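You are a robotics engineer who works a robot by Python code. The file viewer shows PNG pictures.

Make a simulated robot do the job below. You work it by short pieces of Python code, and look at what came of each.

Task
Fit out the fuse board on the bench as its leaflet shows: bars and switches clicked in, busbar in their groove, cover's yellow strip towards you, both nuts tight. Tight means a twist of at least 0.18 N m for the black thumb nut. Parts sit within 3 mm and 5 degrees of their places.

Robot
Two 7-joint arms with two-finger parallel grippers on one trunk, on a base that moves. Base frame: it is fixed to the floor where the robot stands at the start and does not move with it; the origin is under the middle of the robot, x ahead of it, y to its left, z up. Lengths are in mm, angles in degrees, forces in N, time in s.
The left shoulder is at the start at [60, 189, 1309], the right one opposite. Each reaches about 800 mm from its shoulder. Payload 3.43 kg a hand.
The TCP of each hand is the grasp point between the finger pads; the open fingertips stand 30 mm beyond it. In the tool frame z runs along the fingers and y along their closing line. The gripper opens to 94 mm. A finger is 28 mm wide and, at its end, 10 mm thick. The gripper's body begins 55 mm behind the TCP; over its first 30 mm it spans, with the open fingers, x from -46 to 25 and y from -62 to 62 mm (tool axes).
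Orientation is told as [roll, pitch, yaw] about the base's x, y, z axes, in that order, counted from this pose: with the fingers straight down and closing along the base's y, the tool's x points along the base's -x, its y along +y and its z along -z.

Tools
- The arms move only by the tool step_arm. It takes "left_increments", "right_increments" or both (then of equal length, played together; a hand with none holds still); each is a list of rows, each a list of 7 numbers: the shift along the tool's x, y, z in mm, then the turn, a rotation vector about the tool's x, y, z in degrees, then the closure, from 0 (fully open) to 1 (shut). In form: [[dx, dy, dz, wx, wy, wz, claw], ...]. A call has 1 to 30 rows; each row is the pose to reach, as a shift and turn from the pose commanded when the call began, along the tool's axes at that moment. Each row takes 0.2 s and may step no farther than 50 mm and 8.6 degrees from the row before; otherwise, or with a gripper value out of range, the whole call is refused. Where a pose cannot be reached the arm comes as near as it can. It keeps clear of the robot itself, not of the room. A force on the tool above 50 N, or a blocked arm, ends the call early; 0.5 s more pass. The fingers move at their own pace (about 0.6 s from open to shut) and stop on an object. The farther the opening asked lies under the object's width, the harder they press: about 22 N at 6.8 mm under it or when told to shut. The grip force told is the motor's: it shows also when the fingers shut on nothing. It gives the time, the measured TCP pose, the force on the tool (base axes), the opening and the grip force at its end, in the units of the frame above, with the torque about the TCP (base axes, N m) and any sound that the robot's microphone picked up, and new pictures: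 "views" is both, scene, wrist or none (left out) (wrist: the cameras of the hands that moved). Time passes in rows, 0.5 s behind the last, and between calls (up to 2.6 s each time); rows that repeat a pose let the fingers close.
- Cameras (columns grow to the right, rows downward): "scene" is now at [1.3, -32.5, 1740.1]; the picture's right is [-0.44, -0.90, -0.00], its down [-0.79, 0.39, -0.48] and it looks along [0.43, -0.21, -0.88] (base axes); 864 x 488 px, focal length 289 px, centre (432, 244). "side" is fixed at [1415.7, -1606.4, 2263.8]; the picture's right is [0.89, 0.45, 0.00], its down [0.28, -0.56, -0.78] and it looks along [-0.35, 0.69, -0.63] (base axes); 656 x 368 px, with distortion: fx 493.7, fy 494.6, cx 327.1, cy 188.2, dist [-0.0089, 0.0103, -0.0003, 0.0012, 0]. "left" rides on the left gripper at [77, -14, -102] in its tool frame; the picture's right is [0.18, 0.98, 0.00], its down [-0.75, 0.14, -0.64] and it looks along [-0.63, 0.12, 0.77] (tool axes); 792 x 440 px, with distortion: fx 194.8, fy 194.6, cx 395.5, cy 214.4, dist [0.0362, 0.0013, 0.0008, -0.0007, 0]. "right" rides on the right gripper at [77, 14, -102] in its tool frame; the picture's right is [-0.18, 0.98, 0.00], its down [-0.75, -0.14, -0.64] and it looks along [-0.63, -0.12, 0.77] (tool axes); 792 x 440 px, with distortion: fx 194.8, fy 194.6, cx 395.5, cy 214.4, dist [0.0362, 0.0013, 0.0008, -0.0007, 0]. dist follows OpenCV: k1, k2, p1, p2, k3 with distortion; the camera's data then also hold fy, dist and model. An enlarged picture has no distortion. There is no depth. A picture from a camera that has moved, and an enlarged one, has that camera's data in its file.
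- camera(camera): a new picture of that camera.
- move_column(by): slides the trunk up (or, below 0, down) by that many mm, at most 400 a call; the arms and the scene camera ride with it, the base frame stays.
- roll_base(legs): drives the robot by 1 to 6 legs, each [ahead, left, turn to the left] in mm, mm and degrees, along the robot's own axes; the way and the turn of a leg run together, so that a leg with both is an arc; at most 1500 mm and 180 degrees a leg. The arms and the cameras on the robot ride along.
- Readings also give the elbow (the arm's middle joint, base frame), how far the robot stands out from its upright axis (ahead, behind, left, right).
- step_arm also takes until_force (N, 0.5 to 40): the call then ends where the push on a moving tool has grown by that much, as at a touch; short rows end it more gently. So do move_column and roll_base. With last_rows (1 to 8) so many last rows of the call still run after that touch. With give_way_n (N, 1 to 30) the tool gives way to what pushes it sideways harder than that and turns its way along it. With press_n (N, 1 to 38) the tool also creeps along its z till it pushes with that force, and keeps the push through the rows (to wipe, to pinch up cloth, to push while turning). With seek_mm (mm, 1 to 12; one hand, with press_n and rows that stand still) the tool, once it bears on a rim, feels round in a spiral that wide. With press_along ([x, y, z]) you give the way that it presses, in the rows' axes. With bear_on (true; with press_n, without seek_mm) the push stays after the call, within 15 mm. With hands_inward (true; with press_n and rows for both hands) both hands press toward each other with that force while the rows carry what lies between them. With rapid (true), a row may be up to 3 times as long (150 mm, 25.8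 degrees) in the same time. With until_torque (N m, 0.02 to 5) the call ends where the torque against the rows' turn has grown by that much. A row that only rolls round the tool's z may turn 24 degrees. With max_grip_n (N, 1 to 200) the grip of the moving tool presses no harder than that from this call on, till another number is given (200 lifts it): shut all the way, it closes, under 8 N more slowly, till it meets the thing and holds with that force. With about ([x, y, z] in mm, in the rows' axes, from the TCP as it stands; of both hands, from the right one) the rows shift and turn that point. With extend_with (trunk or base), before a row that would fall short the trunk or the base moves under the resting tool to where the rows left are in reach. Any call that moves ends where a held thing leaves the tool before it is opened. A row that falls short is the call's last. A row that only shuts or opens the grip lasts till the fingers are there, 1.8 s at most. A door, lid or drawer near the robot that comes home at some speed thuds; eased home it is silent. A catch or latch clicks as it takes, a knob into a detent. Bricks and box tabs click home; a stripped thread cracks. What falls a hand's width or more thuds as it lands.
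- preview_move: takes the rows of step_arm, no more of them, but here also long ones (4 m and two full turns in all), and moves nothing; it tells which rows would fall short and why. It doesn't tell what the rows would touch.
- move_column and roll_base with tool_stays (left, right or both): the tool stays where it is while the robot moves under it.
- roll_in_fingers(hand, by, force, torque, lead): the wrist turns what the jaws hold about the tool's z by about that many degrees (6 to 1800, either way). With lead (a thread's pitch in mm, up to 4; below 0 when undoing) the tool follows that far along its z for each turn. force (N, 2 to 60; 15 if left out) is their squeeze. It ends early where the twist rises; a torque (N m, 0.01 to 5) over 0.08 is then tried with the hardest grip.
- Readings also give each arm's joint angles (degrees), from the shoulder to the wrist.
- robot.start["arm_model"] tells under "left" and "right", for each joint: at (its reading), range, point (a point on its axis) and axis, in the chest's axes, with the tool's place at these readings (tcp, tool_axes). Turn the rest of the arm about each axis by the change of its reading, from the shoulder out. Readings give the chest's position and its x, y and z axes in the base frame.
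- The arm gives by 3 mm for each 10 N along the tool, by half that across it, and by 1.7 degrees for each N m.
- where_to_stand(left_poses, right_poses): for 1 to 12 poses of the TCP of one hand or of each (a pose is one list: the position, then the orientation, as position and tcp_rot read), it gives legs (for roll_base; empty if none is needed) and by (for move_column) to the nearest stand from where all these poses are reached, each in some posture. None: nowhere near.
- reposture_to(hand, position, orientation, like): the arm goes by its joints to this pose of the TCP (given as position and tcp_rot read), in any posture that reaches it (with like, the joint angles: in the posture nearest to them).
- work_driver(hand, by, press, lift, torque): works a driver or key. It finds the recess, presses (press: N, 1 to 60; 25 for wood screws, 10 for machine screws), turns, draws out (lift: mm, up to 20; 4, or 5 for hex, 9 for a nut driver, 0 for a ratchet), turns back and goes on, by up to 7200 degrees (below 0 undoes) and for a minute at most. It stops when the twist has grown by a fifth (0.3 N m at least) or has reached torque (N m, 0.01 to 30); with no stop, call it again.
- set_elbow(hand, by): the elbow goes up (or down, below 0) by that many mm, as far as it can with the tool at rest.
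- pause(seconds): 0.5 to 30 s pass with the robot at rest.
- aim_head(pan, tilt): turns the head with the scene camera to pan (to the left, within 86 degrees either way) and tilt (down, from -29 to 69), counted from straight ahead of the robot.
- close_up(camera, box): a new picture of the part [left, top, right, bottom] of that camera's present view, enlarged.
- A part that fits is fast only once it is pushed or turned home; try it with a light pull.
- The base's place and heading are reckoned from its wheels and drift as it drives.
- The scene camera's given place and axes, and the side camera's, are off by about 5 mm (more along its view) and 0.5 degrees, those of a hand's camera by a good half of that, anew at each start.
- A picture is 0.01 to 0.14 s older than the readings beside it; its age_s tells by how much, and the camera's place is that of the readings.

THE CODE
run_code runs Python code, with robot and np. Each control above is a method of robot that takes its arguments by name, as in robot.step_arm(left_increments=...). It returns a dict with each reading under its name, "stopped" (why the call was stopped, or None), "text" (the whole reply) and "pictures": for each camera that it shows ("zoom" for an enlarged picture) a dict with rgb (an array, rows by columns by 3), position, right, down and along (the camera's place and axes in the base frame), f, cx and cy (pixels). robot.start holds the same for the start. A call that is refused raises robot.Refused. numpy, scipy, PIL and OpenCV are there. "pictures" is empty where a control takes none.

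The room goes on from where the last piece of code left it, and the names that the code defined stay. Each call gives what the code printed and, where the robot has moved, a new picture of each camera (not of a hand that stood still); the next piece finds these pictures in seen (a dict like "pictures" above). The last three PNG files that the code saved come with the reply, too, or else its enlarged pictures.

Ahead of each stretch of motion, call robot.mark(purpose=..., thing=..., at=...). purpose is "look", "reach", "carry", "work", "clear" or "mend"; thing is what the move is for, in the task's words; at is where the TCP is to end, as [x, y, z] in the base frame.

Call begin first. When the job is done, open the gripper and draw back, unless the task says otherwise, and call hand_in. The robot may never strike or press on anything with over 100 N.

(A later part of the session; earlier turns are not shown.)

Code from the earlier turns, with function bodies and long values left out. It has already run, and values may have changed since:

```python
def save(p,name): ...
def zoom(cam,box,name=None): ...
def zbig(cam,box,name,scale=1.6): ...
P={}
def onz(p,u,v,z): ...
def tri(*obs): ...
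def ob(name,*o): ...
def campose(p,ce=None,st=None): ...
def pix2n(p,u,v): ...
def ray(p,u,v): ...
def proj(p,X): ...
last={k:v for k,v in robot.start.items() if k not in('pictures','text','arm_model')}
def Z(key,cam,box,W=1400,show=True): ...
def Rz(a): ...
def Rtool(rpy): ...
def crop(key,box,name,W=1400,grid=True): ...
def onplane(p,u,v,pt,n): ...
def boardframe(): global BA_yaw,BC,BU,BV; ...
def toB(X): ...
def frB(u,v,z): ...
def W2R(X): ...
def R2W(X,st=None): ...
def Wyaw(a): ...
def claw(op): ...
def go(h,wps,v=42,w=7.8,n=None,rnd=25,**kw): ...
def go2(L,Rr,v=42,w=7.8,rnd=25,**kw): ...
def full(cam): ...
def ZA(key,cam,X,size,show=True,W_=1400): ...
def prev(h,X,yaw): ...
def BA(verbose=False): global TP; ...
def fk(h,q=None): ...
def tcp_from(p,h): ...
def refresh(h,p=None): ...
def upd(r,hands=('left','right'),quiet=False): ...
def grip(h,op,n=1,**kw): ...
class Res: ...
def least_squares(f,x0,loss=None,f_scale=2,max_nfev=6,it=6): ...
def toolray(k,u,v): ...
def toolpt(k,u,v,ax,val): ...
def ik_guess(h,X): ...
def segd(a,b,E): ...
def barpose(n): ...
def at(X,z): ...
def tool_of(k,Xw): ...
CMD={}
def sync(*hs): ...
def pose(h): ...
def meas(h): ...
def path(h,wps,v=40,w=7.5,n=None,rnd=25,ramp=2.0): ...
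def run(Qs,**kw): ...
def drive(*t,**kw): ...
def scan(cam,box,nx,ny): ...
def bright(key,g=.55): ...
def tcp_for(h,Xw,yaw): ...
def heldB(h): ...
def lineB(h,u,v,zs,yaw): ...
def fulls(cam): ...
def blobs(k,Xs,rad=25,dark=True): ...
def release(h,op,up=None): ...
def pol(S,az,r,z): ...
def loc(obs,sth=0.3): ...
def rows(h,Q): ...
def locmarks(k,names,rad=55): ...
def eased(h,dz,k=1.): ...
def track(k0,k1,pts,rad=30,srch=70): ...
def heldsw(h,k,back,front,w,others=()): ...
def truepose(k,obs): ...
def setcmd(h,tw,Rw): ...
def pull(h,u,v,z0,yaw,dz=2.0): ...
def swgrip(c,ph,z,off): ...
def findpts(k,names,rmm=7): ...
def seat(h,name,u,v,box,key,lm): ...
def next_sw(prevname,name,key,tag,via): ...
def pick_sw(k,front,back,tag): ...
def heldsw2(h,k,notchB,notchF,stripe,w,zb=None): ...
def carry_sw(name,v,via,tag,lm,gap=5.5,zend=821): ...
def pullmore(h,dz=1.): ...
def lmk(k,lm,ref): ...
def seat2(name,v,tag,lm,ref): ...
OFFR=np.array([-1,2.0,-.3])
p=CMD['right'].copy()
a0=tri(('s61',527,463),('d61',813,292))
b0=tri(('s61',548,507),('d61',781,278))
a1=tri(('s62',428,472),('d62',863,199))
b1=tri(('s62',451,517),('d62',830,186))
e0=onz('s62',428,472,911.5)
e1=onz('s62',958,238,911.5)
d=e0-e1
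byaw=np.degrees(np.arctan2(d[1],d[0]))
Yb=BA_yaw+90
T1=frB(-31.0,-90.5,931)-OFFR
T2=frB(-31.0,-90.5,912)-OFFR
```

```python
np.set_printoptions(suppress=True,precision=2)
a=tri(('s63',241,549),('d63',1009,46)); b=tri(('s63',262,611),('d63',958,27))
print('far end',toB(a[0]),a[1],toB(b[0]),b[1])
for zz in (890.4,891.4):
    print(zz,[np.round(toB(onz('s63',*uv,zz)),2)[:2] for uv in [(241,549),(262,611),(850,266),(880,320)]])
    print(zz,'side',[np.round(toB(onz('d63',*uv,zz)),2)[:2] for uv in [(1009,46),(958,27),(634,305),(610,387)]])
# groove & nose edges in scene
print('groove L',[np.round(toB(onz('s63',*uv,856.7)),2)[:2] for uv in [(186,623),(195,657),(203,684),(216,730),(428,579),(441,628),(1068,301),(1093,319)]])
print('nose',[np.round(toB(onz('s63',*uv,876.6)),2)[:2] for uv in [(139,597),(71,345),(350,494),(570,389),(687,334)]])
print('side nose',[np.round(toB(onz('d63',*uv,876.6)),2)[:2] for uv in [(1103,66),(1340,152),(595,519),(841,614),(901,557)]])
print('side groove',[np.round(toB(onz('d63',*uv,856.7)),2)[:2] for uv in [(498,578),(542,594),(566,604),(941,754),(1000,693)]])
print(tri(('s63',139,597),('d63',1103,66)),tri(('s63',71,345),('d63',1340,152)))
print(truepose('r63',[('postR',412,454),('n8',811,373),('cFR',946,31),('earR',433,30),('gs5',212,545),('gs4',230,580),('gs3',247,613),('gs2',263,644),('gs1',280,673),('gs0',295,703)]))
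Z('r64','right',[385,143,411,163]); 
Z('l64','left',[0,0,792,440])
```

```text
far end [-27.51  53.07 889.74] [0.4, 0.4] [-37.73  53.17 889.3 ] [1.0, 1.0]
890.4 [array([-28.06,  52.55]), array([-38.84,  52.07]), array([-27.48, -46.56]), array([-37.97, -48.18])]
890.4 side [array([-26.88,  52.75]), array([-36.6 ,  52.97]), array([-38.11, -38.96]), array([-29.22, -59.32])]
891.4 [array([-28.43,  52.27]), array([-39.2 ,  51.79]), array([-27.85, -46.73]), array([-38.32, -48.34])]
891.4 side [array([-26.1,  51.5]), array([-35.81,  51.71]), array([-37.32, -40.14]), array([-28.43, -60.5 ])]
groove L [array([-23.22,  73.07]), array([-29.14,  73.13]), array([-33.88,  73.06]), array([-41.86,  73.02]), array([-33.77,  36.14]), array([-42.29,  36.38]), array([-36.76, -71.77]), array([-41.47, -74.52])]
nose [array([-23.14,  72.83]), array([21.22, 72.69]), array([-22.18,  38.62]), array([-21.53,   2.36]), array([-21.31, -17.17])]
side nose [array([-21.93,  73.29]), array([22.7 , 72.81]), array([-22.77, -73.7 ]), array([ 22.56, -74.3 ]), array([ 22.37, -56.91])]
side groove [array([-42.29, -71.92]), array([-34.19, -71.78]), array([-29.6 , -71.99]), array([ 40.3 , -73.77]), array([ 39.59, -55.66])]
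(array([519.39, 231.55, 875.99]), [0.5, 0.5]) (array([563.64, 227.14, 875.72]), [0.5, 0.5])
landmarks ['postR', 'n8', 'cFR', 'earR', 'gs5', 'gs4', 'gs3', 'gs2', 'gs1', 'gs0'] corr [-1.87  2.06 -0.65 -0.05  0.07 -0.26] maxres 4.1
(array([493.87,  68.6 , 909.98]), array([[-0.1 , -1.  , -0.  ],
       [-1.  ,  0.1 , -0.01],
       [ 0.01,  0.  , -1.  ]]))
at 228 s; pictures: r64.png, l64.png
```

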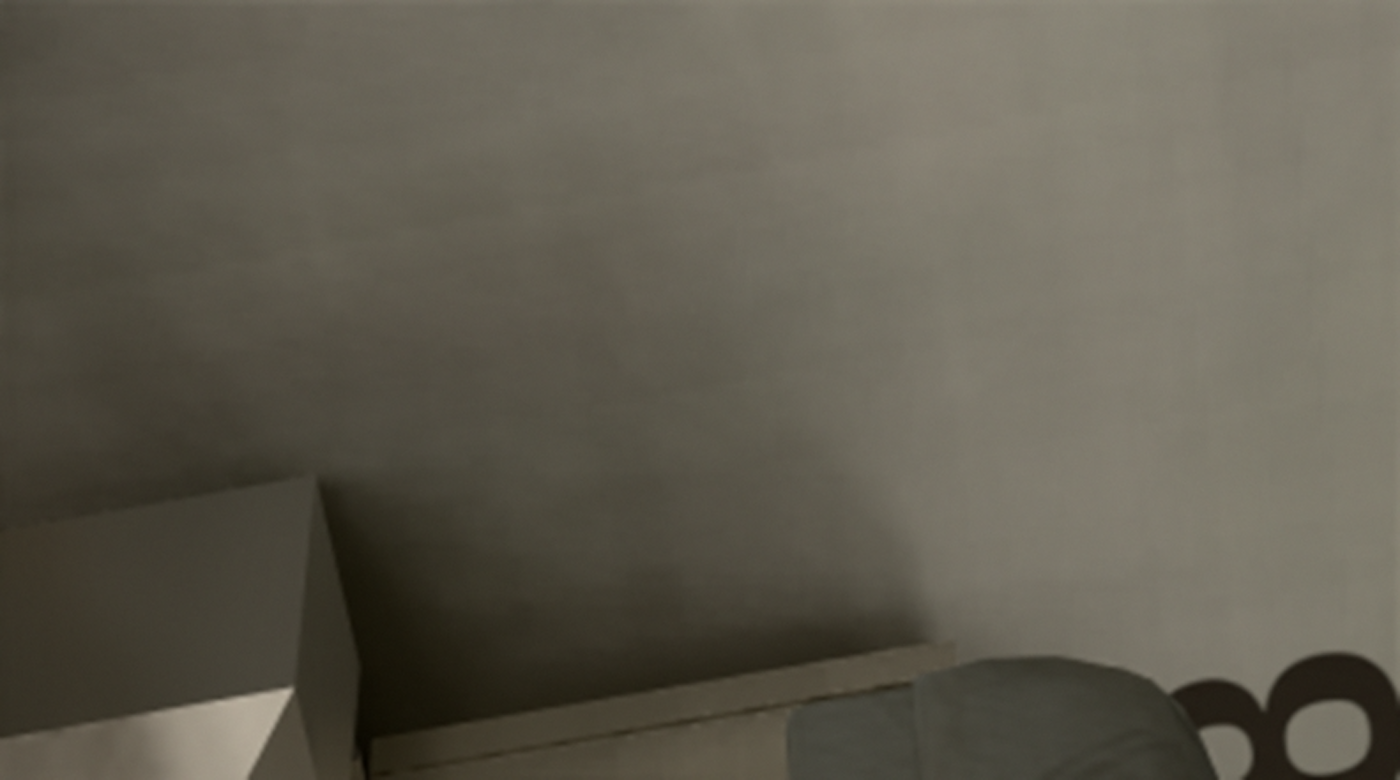

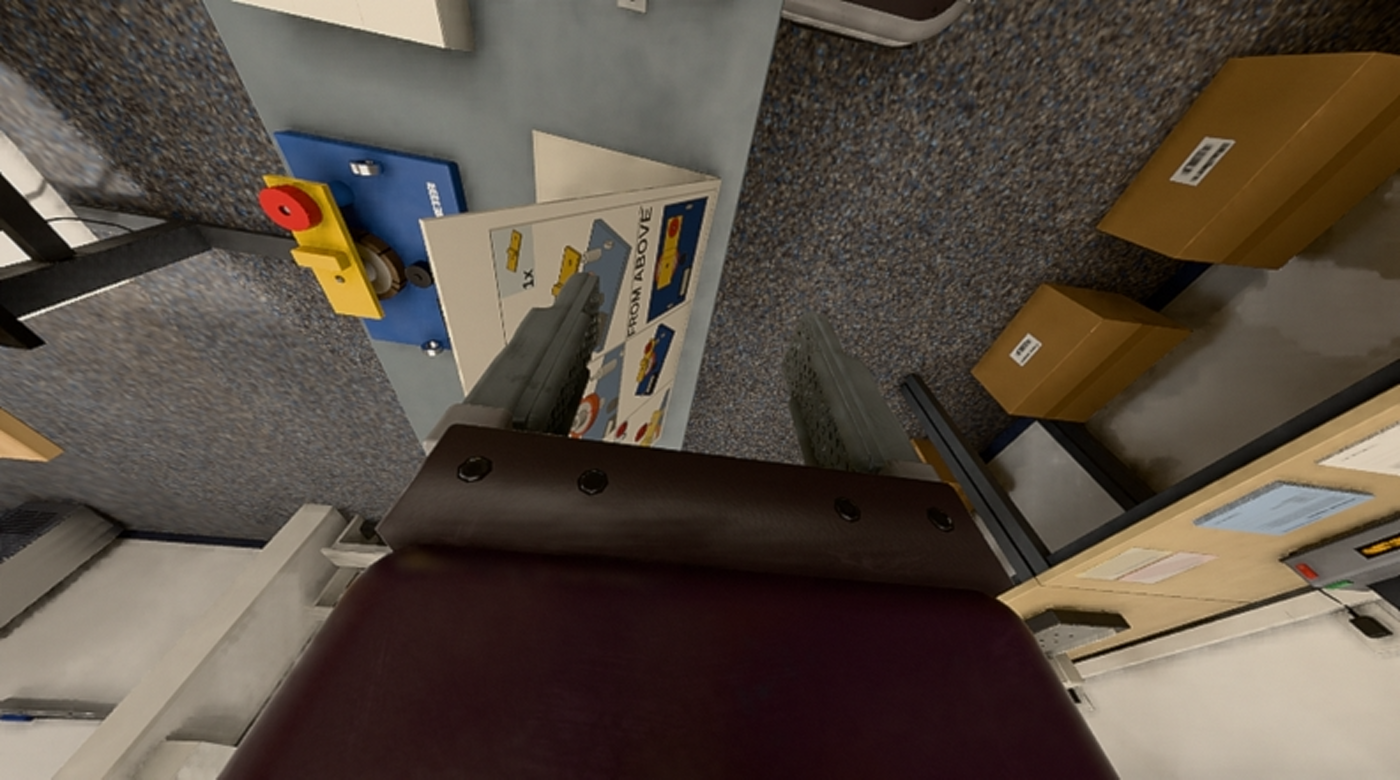

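```python
print(CMD['right'],last['right_position'])
tw,Rw=truepose('r63',[('postR',412,454),('n8',811,373),('cFR',946,31),('earR',433,30),('gs5',212,545),('gs4',230,580),('gs3',247,613),('gs2',263,644),('gs1',280,673),('gs0',295,703)])
print(toB(tw))
ub=frB(1,0,0)-frB(0,0,0); vb=frB(0,1,0)-frB(0,0,0)
p=CMD['right'][:3]+1.3*ub+np.array([0,0,-9.0])-0.0*vb
r=go('right',[(p,None,None)],v=6)
ZA('s65','scene',frB(-30,25,865),130)
ZA('d65','side',frB(-30,-30,870),200)
Z('r65','right',[350,150,430,210])
```

```text
[496.07  67.21 912.3    0.     0.    84.44] [495.88, 69.03, 910.71]
landmarks ['postR', 'n8', 'cFR', 'earR', 'gs5', 'gs4', 'gs3', 'gs2', 'gs1', 'gs0'] corr [-1.87  2.06 -0.65 -0.05  0.07 -0.26] maxres 4.1
[-32.13 -91.22 909.98]
right [497.8, 68.91, 902.71] [0.03, 0.36, 84.42] F [-0.3, -0.7, -0.7] T [-0.04, -0.01, 0.02] open 10.1 grip 22.4 raw [-0.2   1.39 -1.41]
t 228.9 stopped None
   miss right [ 0.44  1.83 -0.59]
at 229 s; pictures: scene, right, side, s65.png, d65.png, r65.png
```

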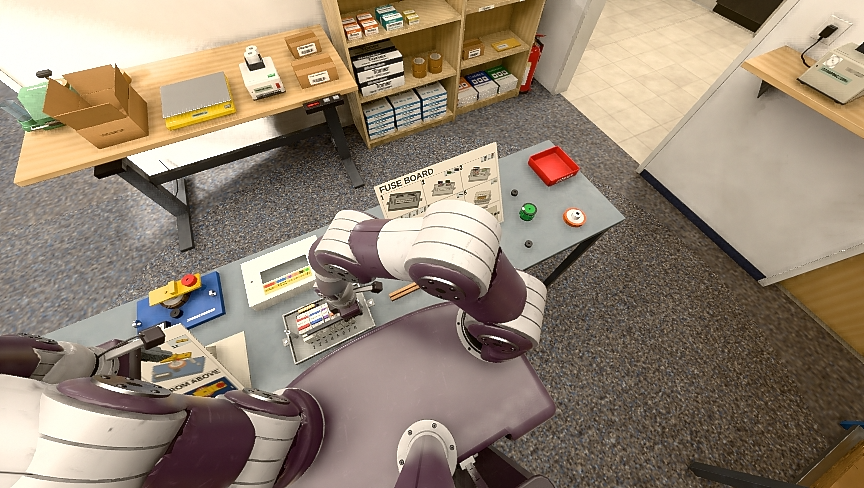

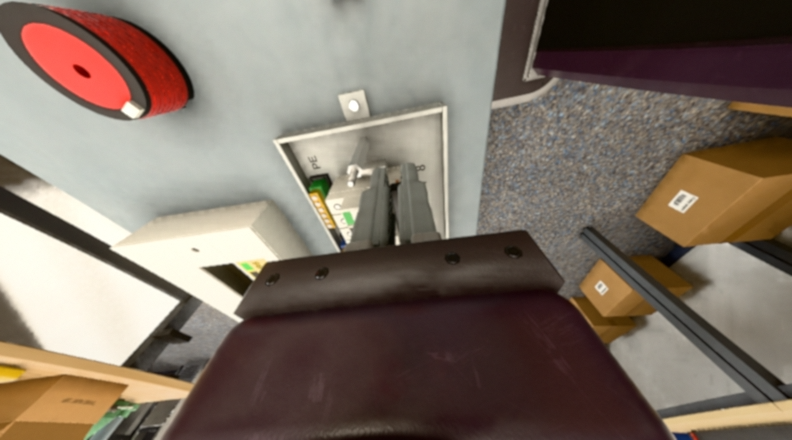

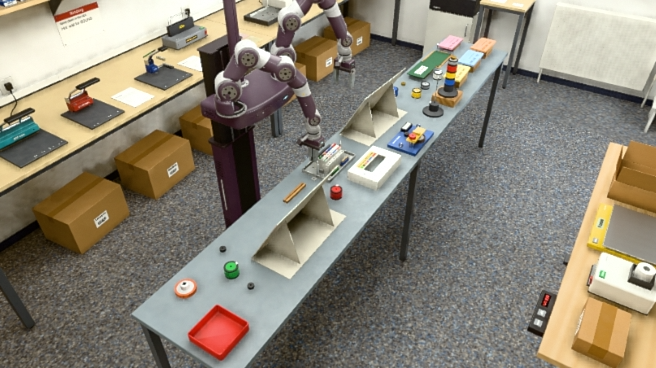

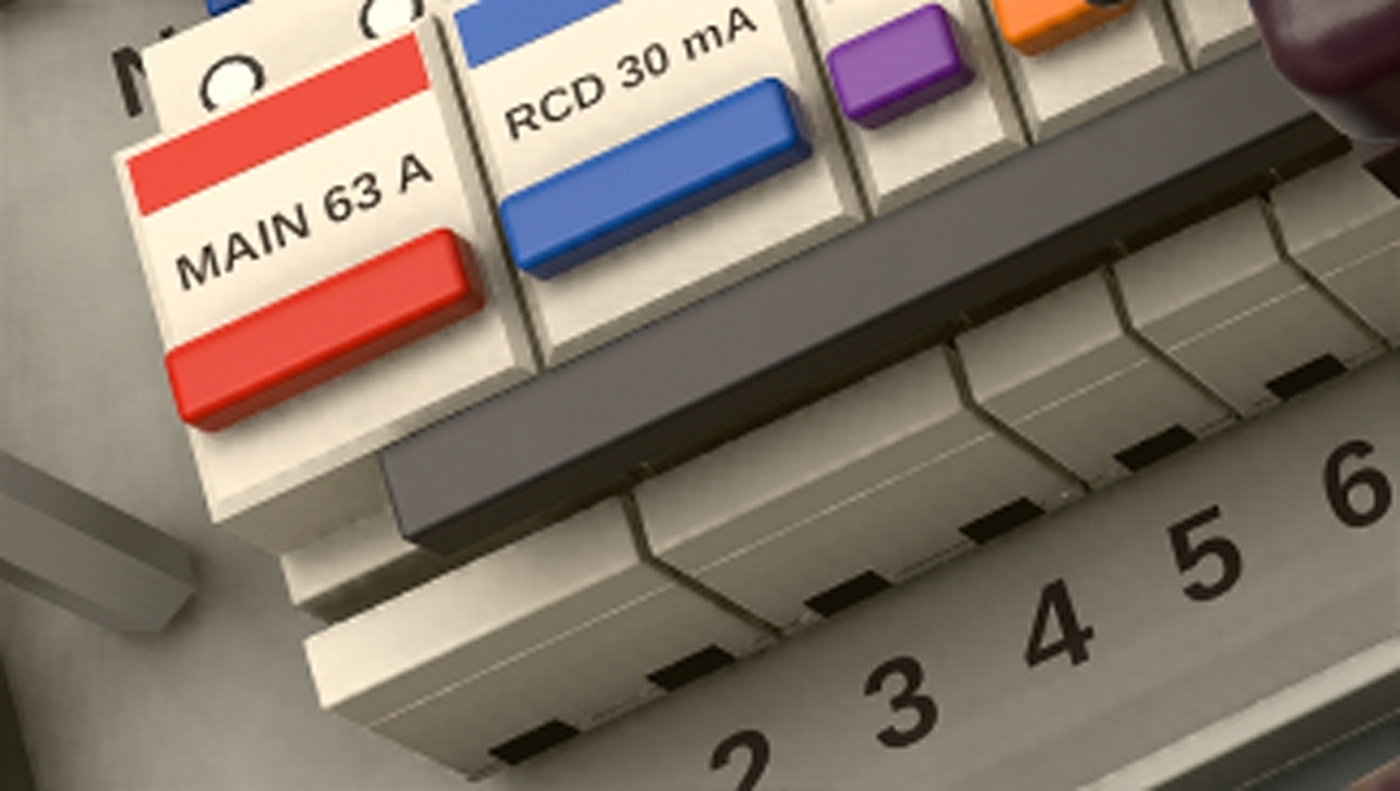

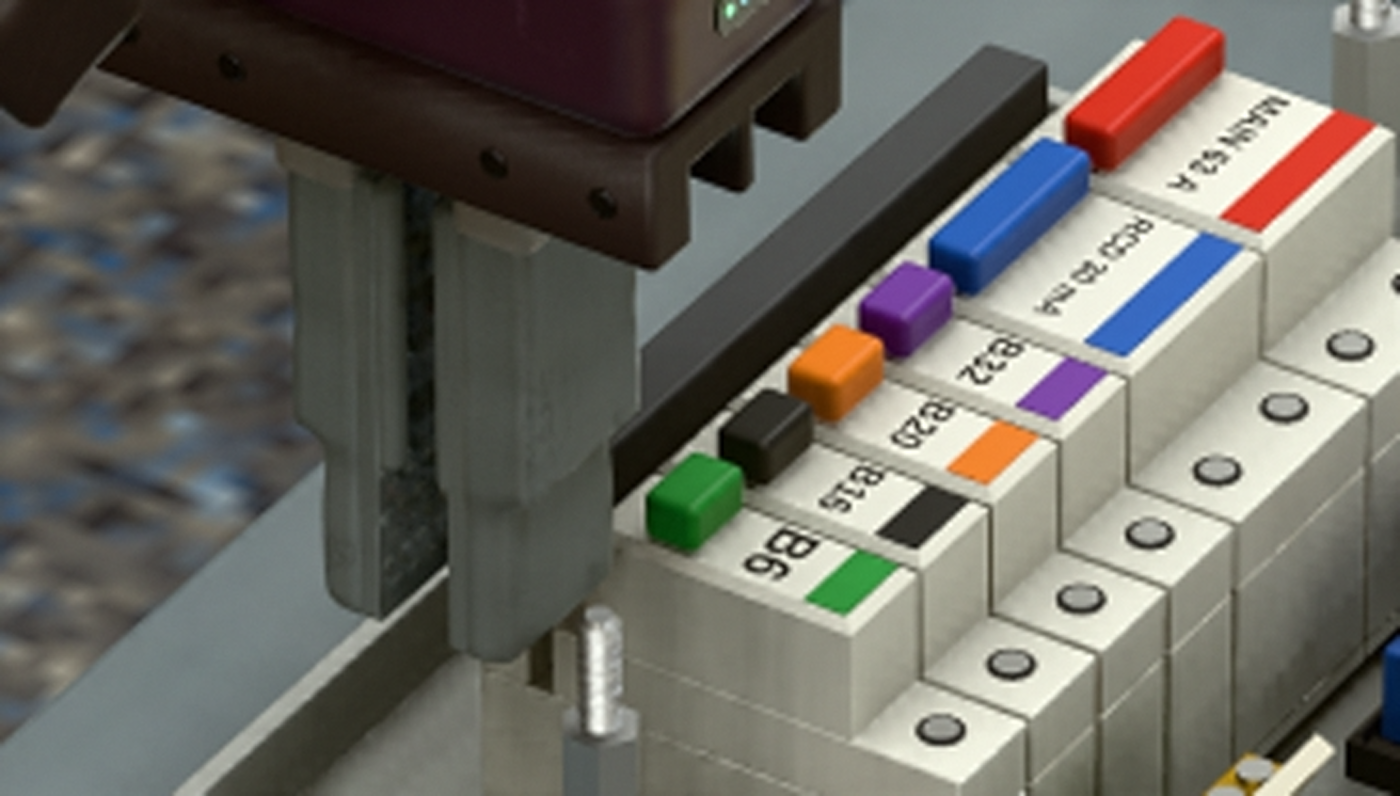

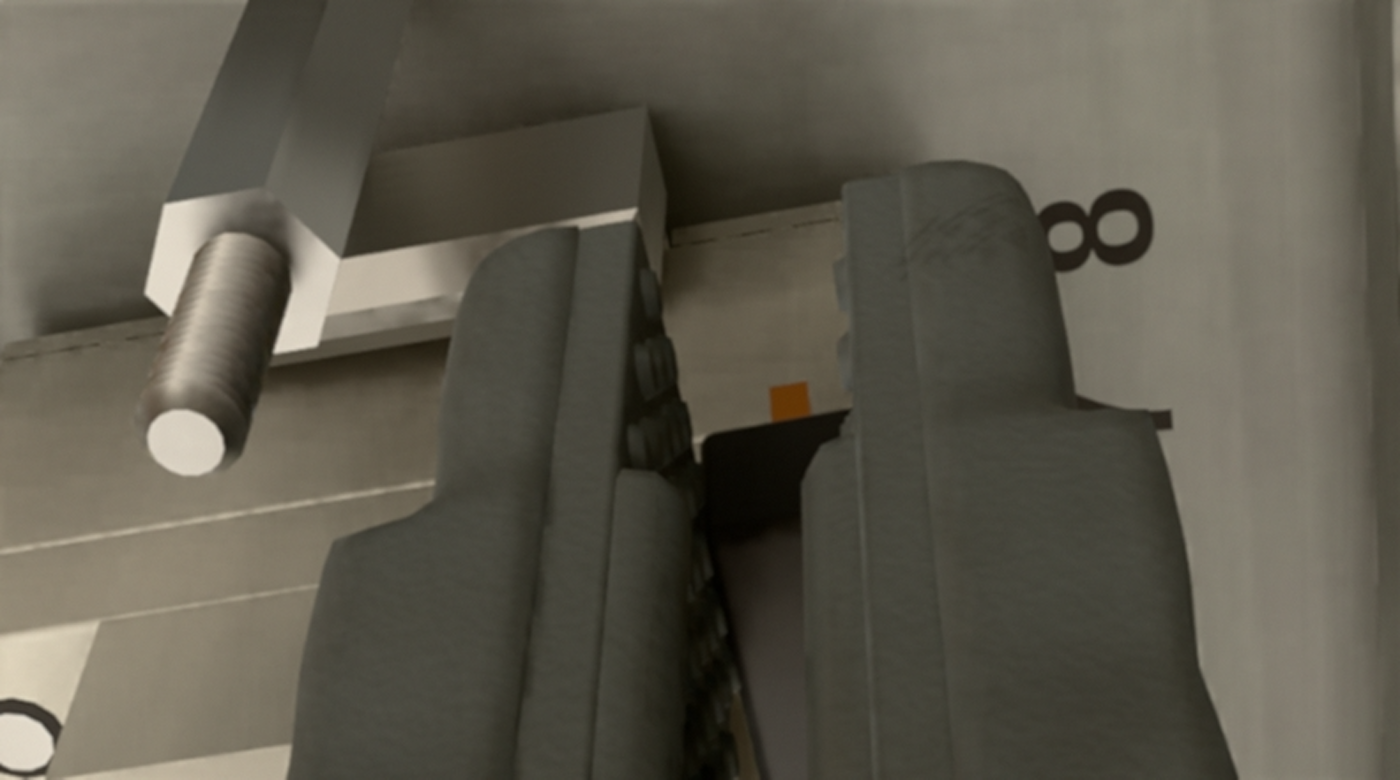

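```python
a=tri(('s65',380,446),('d65',1047,64)); b=tri(('s65',406,539),('d65',989,43))
print('far end',toB(a[0]),a[1],toB(b[0]),b[1])
n=tri(('s65',215,521),('d65',1139,38)); print('nose FL',toB(n[0]),n[1])
zz=(a[0][2]+b[0][2])/2
print(zz,[np.round(toB(onz('s65',*uv,zz)),2)[:2] for uv in [(380,446),(406,539),(1262,40),(1315,111)]])
print(zz,'side',[np.round(toB(onz('d65',*uv,zz)),2)[:2] for uv in [(1047,64),(989,43),(642,351),(614,439)]])
zs=n[0][2]-19.9
print('groove L',zs,[np.round(toB(onz('s65',*uv,zs)),2)[:2] for uv in [(280,556),(294,603),(304,641),(323,708),(621,494),(640,560),(1256,199),(1280,254)]])
print('side groove',[np.round(toB(onz('d63',*uv,zs)),2)[:2] for uv in [(498,578),(542,594),(566,604),(941,754),(1000,693)]])
Z('r66','right',[320,100,480,235],show=False)
obs=[('postR',412,454),('n8',811,373),('cFR',946,31),('earR',433,30),('gs5',212,545),('gs4',230,580),('gs3',247,613),('gs2',263,644),('gs1',280,673),('gs0',295,703)]
t=track('r63','r66',[(o[1],o[2]) for o in obs]); print(t)
```

```text
far end [-25.32  53.28 881.95] [0.4, 0.4] [-35.95  53.71 881.39] [0.7, 0.7]
nose FL [-22.54  73.76 875.53] [0.9, 0.9]
881.6716236603972 [array([-25.55,  52.99]), array([-36.59,  53.04]), array([-25.4 , -47.36]), array([-35.72, -50.2 ])]
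881.6716236603972 side [array([-25.42,  54.17]), array([-35.53,  54.24]), array([-35.83, -38.71]), array([-27.34, -59.01])]
groove L 855.6304850145158 [array([-22.88,  73.47]), array([-28.63,  73.37]), array([-33.19,  73.42]), array([-41.25,  73.38]), array([-33.19,  37.4 ]), array([-41.21,  37.47]), array([-33.11, -36.85]), array([-40.35, -37.37])]
side groove [array([-43.12, -70.71]), array([-35.02, -70.57]), array([-30.42, -70.77]), array([ 39.53, -72.56]), array([ 38.82, -54.43])]
[(413, 482), (825, 387), (970, 35), (435, 34), (206, 565), (225, 601), (243, 635), (260, 666), (277, 695), (293, 726)]
at 229 s; pictures: 425_zoom.png
```

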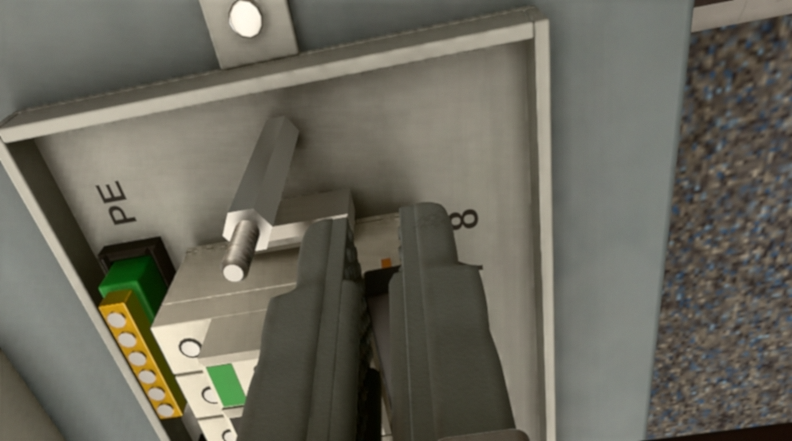

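```python
p=CMD['right'][:3]+np.array([0,0,-14.3])
r=go('right',[(p,None,None)],v=3,until_force=3)
ZA('s67','scene',frB(-30,25,865),130)
ZA('d67','side',frB(-30,-30,870),200)
Z('r67','right',[350,150,430,210])
```

```text
> stopped in row 7 (right hand): the force on the tool changed by as much as was asked; the commanded pose now lies on the row's line, as far along as the tool got
right [496.07, 71.33, 888.33] [0.06, 0.11, 84.36] F [-0.7, -0.7, 0.6] T [0.06, 0.0, 0.01] open 10.1 grip 21.7 raw [ 0.83 -1.13  0.87]
t 231.1 stopped stopped in row 7 (right hand): the force on the tool changed by as much as was asked; the commanded pose now lies on the row's line, as far along as the tool got
   miss right [-1.29  4.25 -0.67]
at 231 s; pictures: scene, right, side, s67.png, d67.png, r67.png
```

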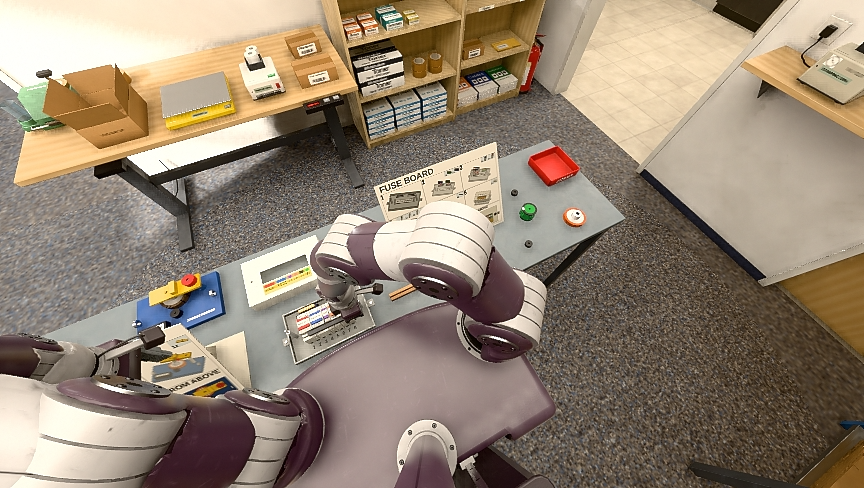

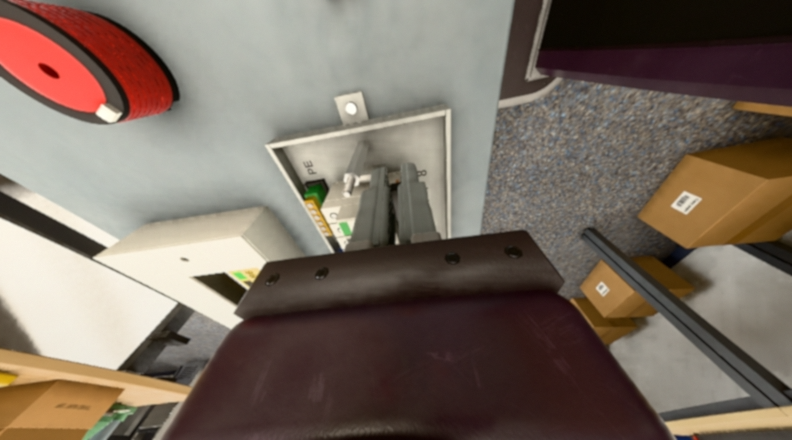

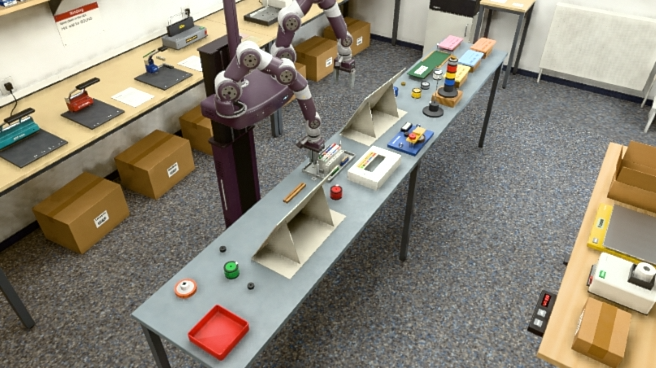

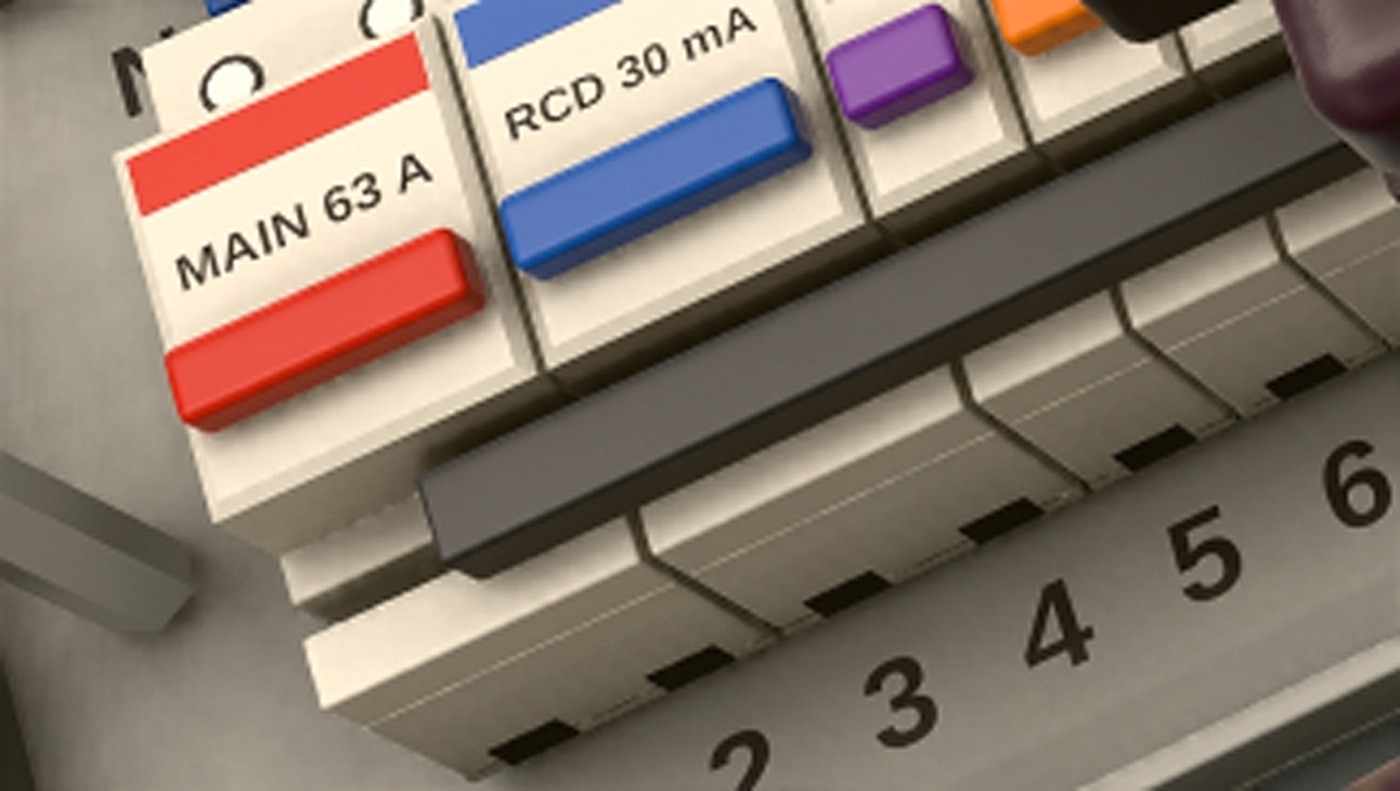

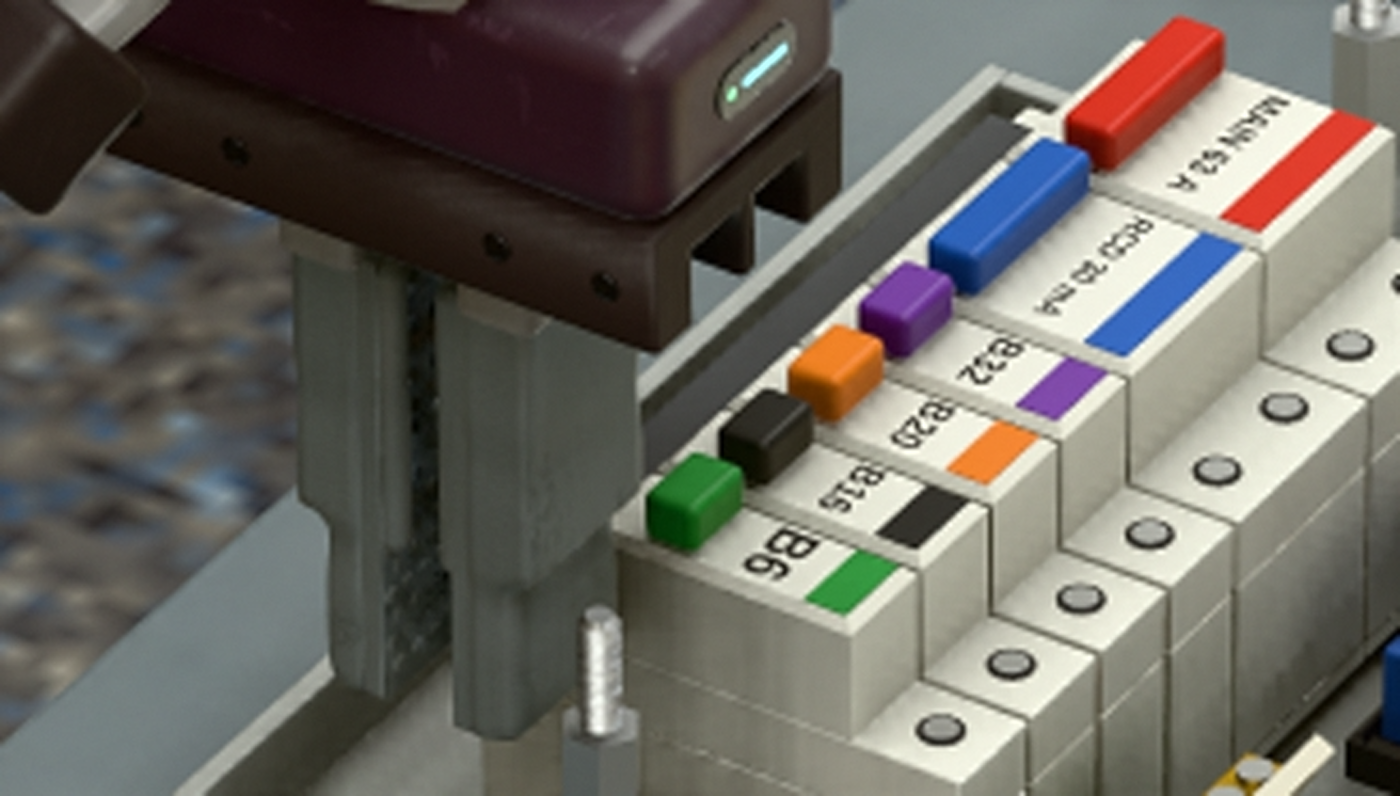

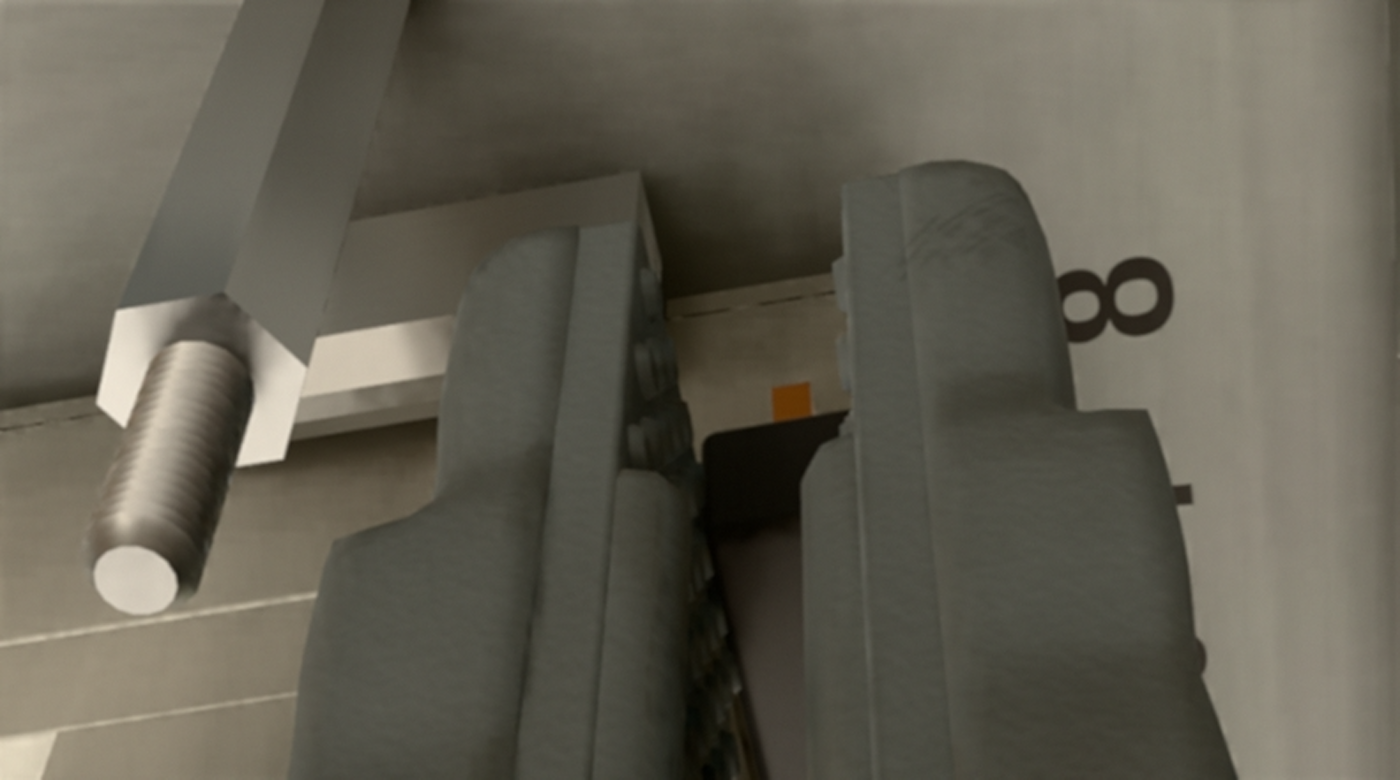

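```python
print([np.round(toB(onz('s67',*uv,867.6)),2)[:2] for uv in [(418,470),(443,561)]])
p0=CMD['right'][:3].copy(); print(p0)
ez=np.array([0,0,1.0])
end=p0+1.5*ez-13.2*ub+5.0*vb
robot.mark(purpose='work',thing='busbar',at=[float(x) for x in W2R(end)])
release('right',17)
r=go('right',[(p0+1.5*ez-18*vb-1*ub,None,None),(p0+1.5*ez-18.5*vb-13.2*ub,None,None),(p0+1.5*ez-15*vb-13.2*ub,None,None)],v=8,rnd=2)
r=go('right',[(end,None,None)],v=4,until_force=5)
ZA('s68','scene',frB(-30,25,865),130)
ZA('d68','side',frB(-30,-30,870),200)
Z('r68','right',[350,150,430,210])
```

```text
[array([-24.8 ,  53.84]), array([-35.73,  53.95])]
[496.07  71.33 888.33]
  > left_mean force: [-0.24, 0.35, -0.2]
  > right_mean force: [-0.01, -0.19, 0.12]
right [496.3, 69.37, 888.33] [0.18, 0.31, 84.3] F [0.0, -0.3, -0.5] T [-0.01, 0.0, 0.02] open 17.2 grip 0.2 raw [ 0.    0.63 -0.13]
t 231.9 stopped None
   miss right [ 0.23 -1.96  0.  ]
right [482.38, 55.59, 890.42] [0.06, 0.27, 84.48] F [-0.7, 0.3, -0.6] T [0.02, -0.01, 0.04] open 17.2 grip 0.0 raw [0.72 0.21 0.98]
t 233.6 stopped None
   miss right [ 0.9  -2.09  0.59]
right [483.61, 74.9, 888.96] [0.11, 0.31, 84.39] F [0.6, -1.1, 0.7] T [-0.02, -0.01, -0.02] open 16.6 grip 0.0 raw [ 1.29 -0.1   1.04]
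t 235.3 stopped None
   miss right [ 0.19 -2.69 -0.87]
at 235 s; pictures: scene, right, side, s68.png, d68.png, r68.png
```

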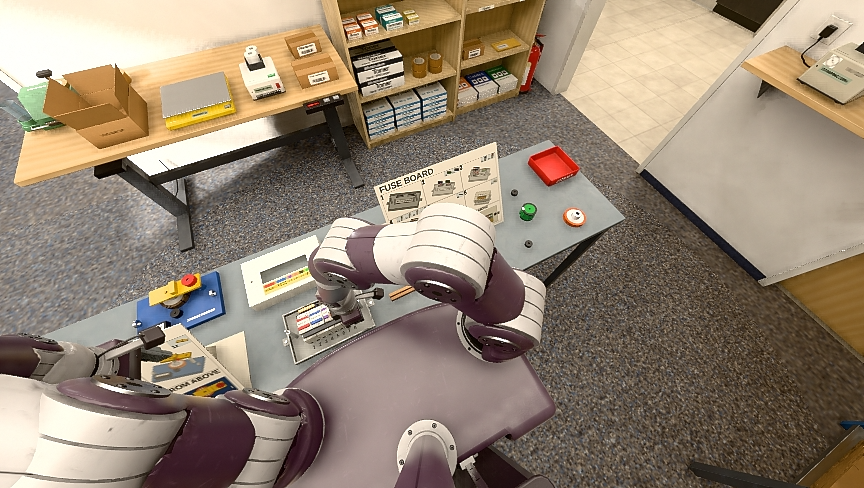

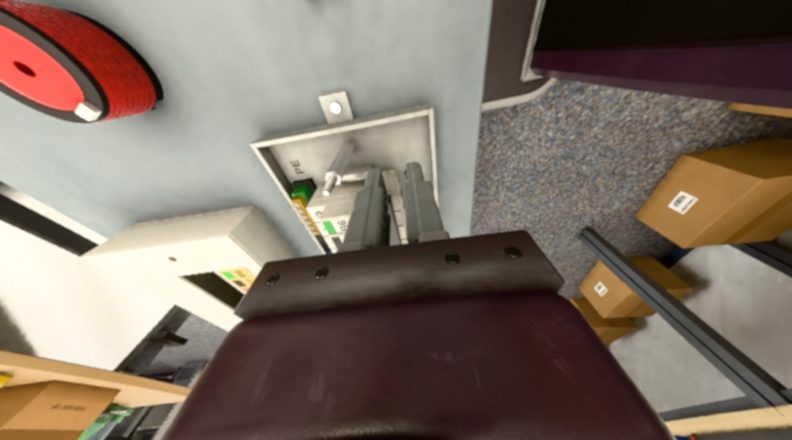

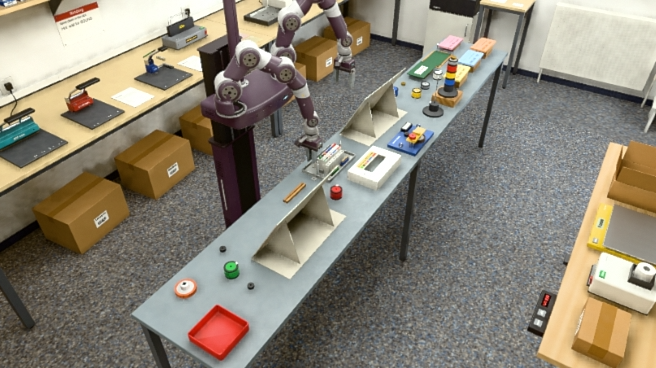

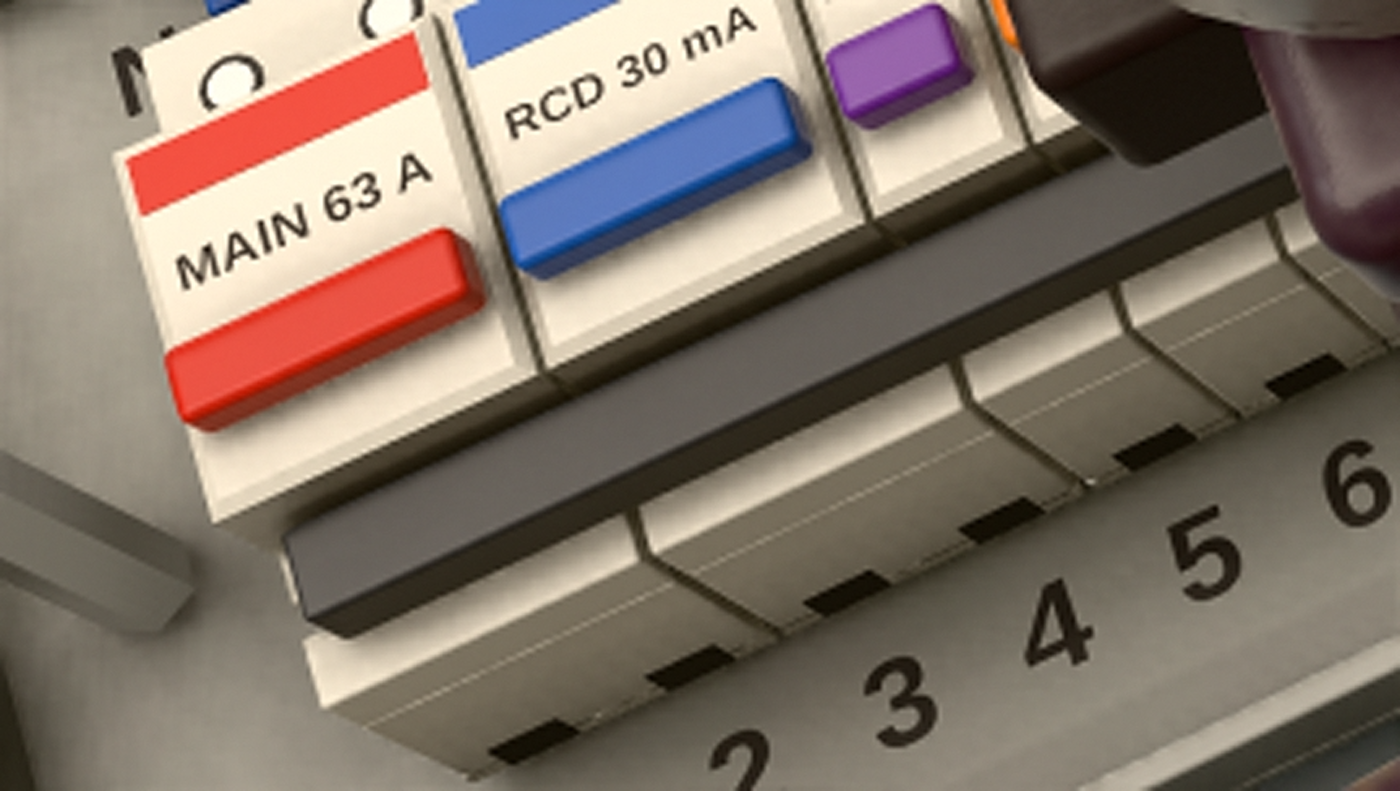

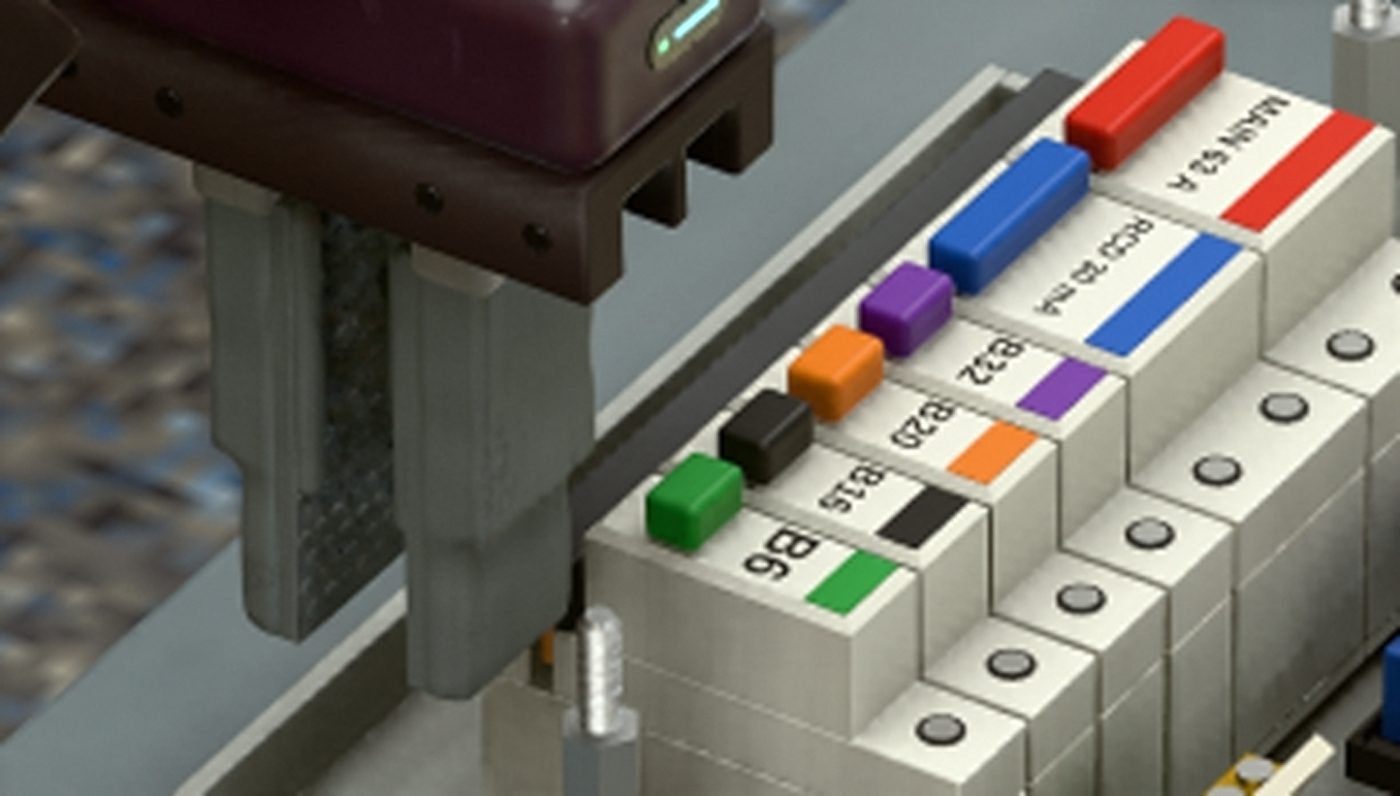

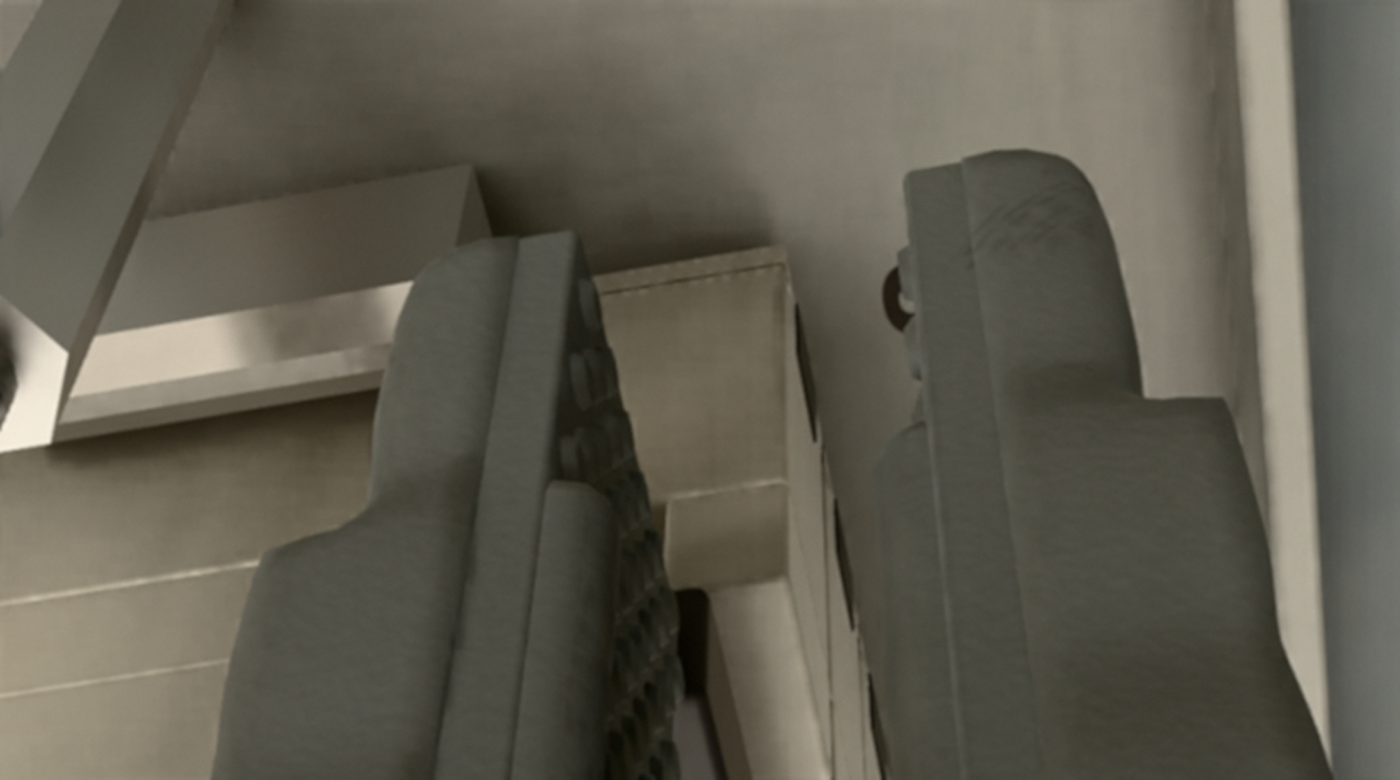

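```python
print([np.round(toB(onz('s68',*uv,867.6)),2)[:2] for uv in [(285,527),(306,617)]])
print('bottom corner',np.round(toB(onz('s68',347,640,855.6)),2), 'row end',np.round(toB(onz('s68',309,660,855.6)),2))
print('right cam: shoulder corner',np.round(toB(onz('r68',786,576,856.7)),2),np.round(toB(onz('r68',668,591,856.7)),2),'bar corner',np.round(toB(onz('r68',707,588,856.7)),2))
```

```text
[array([-24.43,  68.71]), array([-35.02,  69.11])]
bottom corner [-35.28  69.19 855.6 ] row end [-35.53  73.53 855.6 ]
right cam: shoulder corner [-41.12 -75.18 856.7 ] [-33.4 -75.4 856.7] bar corner [-35.93 -75.18 856.7 ]
at 235 s; pictures: none, as the robot has not moved
```

```python
p0=CMD['right'][:3].copy()
r=go('right',[(p0+2.1*vb,None,None)],v=2)
up=p0-25*vb+30*ub+95*ez
robot.mark(purpose='clear',thing='busbar',at=[float(x) for x in W2R(up)])
r=go('right',[(p0-5*vb+3*ez,None,17),(p0-9*vb+45*ez,None,17),(up,None,90)],v=22,rnd=8)
ZA('d69','side',frB(-30,-30,870),200)
ZA('r69','right',frB(-30,-70,862),70)
ZA('s69','scene',frB(-30,25,865),130)
```

```text
right [484.94, 77.91, 889.39] [0.07, 0.22, 84.28] F [-0.1, -0.2, 0.2] T [0.0, 0.03, -0.01] open 17.0 grip 0.1 raw [ 0.56 -0.41  0.71]
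t 236.2 stopped None
   miss right [ 1.32 -1.77 -0.44]
right [512.64, 46.91, 984.66] [-0.02, 0.04, 84.51] F [-0.6, -0.6, -0.1] T [0.01, -0.02, -0.02] open 90.2 grip 0.0 raw [0.36 0.99 0.24]
t 238.0 stopped None
   miss right [ 1.79 -2.89 -0.17]
at 238 s; pictures: scene, right, side, d69.png, r69.png, s69.png
```

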